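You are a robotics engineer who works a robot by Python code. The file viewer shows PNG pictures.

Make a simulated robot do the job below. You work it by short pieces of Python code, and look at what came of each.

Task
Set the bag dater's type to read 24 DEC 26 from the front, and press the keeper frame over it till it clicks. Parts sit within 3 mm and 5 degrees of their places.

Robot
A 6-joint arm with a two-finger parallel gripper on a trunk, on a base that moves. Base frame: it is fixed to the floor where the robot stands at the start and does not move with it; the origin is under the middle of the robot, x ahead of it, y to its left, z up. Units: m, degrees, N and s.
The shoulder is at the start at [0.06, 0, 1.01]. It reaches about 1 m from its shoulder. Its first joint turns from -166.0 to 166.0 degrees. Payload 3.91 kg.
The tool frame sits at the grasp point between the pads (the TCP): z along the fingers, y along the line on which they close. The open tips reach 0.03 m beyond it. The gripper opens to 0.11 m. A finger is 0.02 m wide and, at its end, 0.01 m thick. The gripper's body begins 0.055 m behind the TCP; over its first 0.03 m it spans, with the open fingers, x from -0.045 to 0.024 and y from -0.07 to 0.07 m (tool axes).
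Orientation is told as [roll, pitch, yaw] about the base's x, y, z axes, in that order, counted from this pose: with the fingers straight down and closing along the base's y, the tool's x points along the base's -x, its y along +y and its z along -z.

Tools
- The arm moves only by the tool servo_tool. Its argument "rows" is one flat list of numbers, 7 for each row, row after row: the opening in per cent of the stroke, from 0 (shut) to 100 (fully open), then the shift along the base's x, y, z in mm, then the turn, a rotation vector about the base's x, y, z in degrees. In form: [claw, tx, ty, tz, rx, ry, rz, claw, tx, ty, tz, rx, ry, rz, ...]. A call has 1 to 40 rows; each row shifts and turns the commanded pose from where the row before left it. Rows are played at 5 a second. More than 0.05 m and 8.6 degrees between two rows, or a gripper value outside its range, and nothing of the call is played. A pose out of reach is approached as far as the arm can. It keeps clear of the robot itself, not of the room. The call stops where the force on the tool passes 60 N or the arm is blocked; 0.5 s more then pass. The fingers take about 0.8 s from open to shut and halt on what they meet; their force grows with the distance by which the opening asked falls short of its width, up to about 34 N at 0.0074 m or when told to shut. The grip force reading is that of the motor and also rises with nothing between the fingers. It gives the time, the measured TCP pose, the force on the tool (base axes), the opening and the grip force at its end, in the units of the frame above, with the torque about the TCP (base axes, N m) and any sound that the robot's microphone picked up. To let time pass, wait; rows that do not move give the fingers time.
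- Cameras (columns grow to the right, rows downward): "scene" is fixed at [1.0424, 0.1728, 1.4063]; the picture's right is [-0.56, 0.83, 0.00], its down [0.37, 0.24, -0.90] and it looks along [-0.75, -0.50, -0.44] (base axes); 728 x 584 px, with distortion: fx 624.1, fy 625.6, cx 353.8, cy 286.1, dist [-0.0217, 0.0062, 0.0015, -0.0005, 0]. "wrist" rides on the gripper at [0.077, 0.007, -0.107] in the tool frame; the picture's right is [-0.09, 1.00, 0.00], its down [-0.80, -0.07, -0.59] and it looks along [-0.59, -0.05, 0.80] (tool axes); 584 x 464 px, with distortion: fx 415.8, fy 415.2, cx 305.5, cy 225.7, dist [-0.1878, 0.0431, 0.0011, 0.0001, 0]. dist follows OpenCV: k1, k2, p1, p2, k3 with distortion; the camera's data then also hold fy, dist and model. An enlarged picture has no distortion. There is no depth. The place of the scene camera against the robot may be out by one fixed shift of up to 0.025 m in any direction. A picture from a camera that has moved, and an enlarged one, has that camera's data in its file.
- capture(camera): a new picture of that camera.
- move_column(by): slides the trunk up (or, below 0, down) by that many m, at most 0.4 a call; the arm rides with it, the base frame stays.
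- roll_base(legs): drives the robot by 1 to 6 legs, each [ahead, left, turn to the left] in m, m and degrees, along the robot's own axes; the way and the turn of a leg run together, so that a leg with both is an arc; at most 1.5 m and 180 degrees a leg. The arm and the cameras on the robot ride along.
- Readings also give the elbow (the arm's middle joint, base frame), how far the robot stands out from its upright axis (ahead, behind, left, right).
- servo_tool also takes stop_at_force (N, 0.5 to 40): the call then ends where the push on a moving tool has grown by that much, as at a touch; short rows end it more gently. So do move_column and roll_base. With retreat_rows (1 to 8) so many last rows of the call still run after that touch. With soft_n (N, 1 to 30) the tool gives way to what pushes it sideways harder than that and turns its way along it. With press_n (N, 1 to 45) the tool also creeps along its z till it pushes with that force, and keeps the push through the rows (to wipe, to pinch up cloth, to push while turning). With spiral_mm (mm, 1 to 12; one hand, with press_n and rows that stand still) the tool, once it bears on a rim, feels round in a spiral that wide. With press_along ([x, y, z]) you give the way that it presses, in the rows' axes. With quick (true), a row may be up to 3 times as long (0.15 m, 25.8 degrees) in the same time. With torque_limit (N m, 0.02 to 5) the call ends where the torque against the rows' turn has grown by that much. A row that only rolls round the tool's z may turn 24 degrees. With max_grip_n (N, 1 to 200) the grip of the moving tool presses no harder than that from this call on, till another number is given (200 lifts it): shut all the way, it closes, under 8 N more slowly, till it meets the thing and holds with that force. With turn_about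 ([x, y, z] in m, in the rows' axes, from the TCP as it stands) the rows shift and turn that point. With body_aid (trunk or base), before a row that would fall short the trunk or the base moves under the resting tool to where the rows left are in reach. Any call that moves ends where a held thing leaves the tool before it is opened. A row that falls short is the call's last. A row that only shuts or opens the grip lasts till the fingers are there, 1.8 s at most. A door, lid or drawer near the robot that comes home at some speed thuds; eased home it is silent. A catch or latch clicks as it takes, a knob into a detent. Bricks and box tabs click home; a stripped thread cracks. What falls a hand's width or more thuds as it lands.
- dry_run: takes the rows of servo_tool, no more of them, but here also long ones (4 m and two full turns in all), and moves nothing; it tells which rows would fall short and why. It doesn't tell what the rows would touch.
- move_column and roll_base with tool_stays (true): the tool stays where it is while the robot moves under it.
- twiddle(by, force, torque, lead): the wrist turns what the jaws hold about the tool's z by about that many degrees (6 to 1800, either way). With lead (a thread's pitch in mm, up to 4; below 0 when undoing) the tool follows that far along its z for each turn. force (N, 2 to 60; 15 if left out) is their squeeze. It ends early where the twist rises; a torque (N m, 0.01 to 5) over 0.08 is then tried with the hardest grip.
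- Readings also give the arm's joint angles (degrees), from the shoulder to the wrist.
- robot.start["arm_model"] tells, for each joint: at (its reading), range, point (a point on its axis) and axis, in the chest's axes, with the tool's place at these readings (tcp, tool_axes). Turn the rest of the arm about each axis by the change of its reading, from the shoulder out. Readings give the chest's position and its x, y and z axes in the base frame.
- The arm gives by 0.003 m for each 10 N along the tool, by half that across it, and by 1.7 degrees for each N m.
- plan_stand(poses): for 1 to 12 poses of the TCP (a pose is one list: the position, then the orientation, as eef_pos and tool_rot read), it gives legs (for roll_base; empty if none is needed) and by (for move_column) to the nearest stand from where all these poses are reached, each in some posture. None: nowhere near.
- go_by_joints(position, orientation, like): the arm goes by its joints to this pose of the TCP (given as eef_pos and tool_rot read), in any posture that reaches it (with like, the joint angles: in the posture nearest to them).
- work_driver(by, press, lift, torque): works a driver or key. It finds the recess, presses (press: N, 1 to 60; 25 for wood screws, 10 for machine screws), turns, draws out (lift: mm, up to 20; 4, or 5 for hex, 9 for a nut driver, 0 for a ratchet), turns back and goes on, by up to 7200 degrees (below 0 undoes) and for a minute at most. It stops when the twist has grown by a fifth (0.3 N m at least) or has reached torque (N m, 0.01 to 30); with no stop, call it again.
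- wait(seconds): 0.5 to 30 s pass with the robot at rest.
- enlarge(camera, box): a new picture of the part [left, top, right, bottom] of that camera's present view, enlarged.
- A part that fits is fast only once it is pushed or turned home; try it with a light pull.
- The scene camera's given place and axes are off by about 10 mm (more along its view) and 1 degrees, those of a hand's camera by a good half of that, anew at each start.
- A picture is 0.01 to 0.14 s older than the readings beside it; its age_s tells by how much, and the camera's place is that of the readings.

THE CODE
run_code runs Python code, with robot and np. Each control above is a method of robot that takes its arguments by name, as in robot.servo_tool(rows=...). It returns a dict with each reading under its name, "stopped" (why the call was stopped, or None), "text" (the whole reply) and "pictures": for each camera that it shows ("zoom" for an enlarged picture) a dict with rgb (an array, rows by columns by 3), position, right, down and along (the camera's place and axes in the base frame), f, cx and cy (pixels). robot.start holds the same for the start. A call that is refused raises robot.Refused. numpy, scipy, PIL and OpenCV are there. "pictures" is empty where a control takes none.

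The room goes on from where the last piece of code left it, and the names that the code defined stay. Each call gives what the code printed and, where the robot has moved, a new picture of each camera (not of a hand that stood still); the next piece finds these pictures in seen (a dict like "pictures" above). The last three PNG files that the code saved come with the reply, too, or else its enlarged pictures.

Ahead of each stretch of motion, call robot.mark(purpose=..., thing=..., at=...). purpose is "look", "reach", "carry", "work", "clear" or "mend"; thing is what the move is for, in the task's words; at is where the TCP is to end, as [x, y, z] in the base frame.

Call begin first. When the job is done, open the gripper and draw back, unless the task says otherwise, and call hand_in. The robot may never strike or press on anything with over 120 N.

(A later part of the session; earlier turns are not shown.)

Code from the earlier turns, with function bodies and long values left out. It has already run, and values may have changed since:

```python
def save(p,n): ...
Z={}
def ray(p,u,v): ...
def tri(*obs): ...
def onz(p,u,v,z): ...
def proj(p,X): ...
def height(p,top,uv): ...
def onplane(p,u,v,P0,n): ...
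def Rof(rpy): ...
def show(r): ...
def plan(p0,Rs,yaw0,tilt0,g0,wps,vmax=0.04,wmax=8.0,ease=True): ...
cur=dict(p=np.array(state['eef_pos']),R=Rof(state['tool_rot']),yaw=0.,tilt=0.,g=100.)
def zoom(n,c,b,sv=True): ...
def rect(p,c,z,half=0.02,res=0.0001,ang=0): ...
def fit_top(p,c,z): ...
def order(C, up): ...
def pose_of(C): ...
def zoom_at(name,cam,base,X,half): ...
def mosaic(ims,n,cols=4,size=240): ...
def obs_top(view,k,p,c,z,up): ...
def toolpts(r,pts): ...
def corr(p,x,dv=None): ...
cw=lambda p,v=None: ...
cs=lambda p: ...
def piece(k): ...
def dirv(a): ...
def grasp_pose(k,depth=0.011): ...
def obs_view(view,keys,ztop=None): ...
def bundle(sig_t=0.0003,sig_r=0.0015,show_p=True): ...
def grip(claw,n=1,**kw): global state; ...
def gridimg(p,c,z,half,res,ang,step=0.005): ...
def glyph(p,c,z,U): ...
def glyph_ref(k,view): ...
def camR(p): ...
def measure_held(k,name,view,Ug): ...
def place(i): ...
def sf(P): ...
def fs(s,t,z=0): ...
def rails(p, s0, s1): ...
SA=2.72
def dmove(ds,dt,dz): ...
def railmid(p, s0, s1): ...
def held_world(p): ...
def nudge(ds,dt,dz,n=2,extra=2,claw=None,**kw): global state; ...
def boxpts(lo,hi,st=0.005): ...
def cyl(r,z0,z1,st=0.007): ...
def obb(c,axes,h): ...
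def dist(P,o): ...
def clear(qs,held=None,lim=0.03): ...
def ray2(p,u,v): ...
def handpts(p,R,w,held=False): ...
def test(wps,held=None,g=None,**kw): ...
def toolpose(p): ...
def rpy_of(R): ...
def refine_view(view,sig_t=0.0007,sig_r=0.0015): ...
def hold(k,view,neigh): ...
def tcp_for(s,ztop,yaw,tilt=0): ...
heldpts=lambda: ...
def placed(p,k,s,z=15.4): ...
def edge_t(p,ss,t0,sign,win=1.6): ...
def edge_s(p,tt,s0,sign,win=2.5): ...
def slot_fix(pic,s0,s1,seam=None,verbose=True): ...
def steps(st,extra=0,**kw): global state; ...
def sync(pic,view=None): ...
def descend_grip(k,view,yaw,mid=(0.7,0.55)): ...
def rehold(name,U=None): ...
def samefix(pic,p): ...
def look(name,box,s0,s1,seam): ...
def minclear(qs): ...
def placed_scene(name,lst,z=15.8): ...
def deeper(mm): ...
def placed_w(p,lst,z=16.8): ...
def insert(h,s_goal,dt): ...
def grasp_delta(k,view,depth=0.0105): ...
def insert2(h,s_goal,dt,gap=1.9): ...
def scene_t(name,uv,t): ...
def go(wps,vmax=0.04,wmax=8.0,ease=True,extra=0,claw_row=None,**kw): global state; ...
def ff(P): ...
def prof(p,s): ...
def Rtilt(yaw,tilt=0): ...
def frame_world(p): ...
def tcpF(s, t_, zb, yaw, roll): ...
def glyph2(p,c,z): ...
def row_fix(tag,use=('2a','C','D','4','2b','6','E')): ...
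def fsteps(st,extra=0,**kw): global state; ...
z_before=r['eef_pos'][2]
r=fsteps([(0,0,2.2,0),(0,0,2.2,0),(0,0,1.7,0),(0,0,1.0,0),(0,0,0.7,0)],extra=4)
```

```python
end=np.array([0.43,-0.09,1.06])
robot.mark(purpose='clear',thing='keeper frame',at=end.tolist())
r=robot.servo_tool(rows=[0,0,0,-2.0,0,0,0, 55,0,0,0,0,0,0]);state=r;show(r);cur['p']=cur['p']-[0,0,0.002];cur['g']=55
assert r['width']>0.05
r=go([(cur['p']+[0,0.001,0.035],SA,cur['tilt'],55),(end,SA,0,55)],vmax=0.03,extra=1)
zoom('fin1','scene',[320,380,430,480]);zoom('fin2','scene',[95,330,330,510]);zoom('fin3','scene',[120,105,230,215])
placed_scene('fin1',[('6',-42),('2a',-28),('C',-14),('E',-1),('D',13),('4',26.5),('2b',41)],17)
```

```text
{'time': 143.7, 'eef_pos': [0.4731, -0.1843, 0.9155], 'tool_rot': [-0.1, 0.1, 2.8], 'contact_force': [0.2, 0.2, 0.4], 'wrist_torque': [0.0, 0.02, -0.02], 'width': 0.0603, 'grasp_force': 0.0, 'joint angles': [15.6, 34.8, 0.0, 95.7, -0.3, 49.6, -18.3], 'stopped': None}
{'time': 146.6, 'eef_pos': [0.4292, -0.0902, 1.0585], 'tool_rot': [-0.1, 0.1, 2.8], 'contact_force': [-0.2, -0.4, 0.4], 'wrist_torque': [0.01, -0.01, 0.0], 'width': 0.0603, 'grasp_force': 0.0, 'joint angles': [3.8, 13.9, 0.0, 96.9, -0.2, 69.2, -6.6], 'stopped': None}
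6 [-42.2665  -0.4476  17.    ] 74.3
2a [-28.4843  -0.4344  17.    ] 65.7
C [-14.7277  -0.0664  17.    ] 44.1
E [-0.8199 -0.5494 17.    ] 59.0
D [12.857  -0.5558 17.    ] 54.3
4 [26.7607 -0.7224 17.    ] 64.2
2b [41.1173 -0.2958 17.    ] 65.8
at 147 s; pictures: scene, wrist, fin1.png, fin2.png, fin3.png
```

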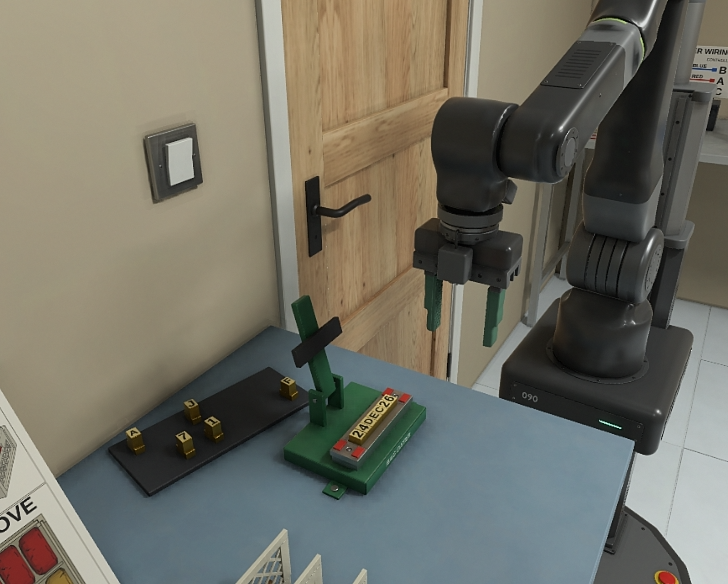

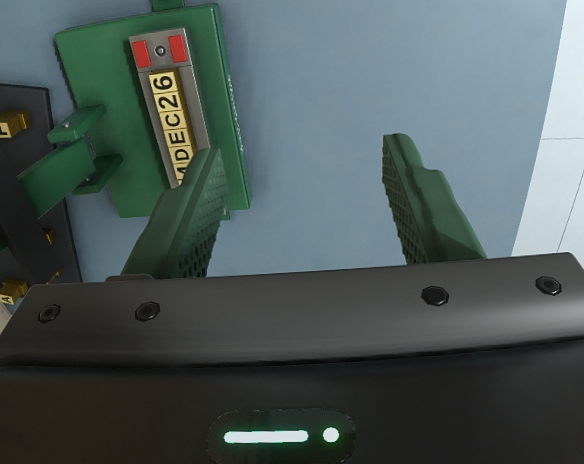

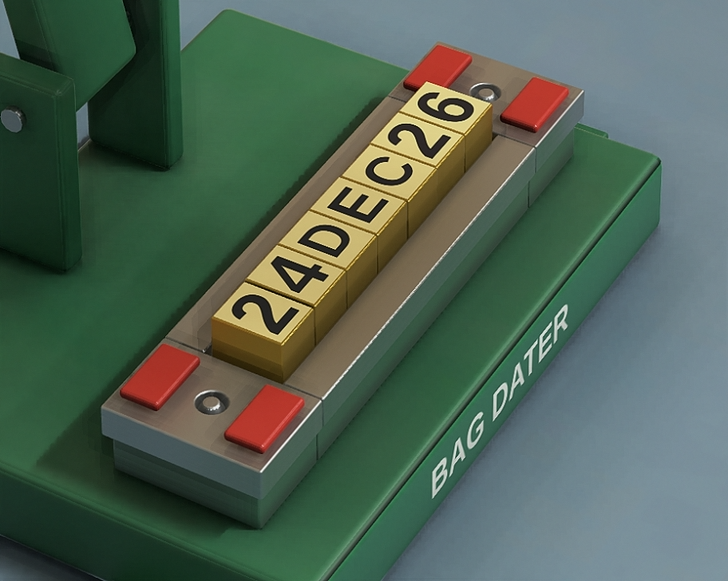

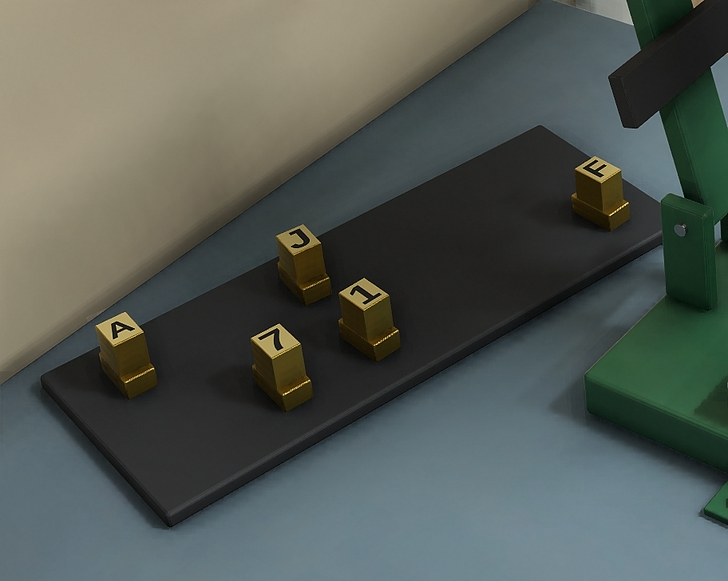

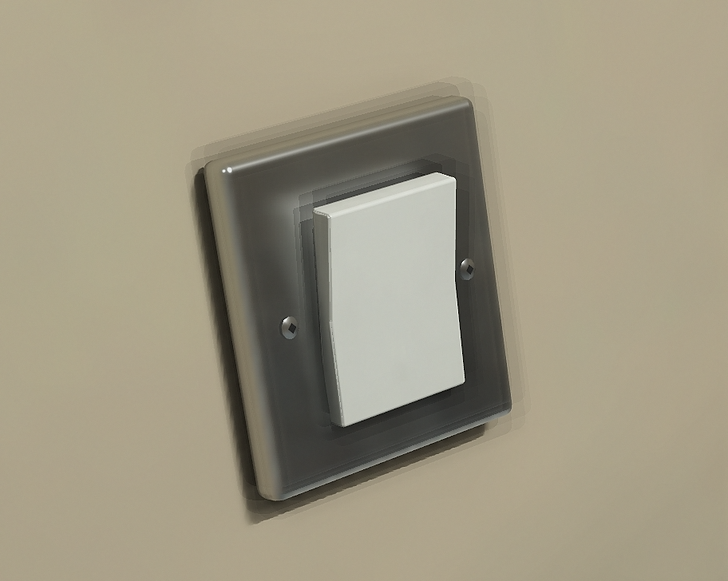

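Request:
hand_in()

```text
Handed in.
```

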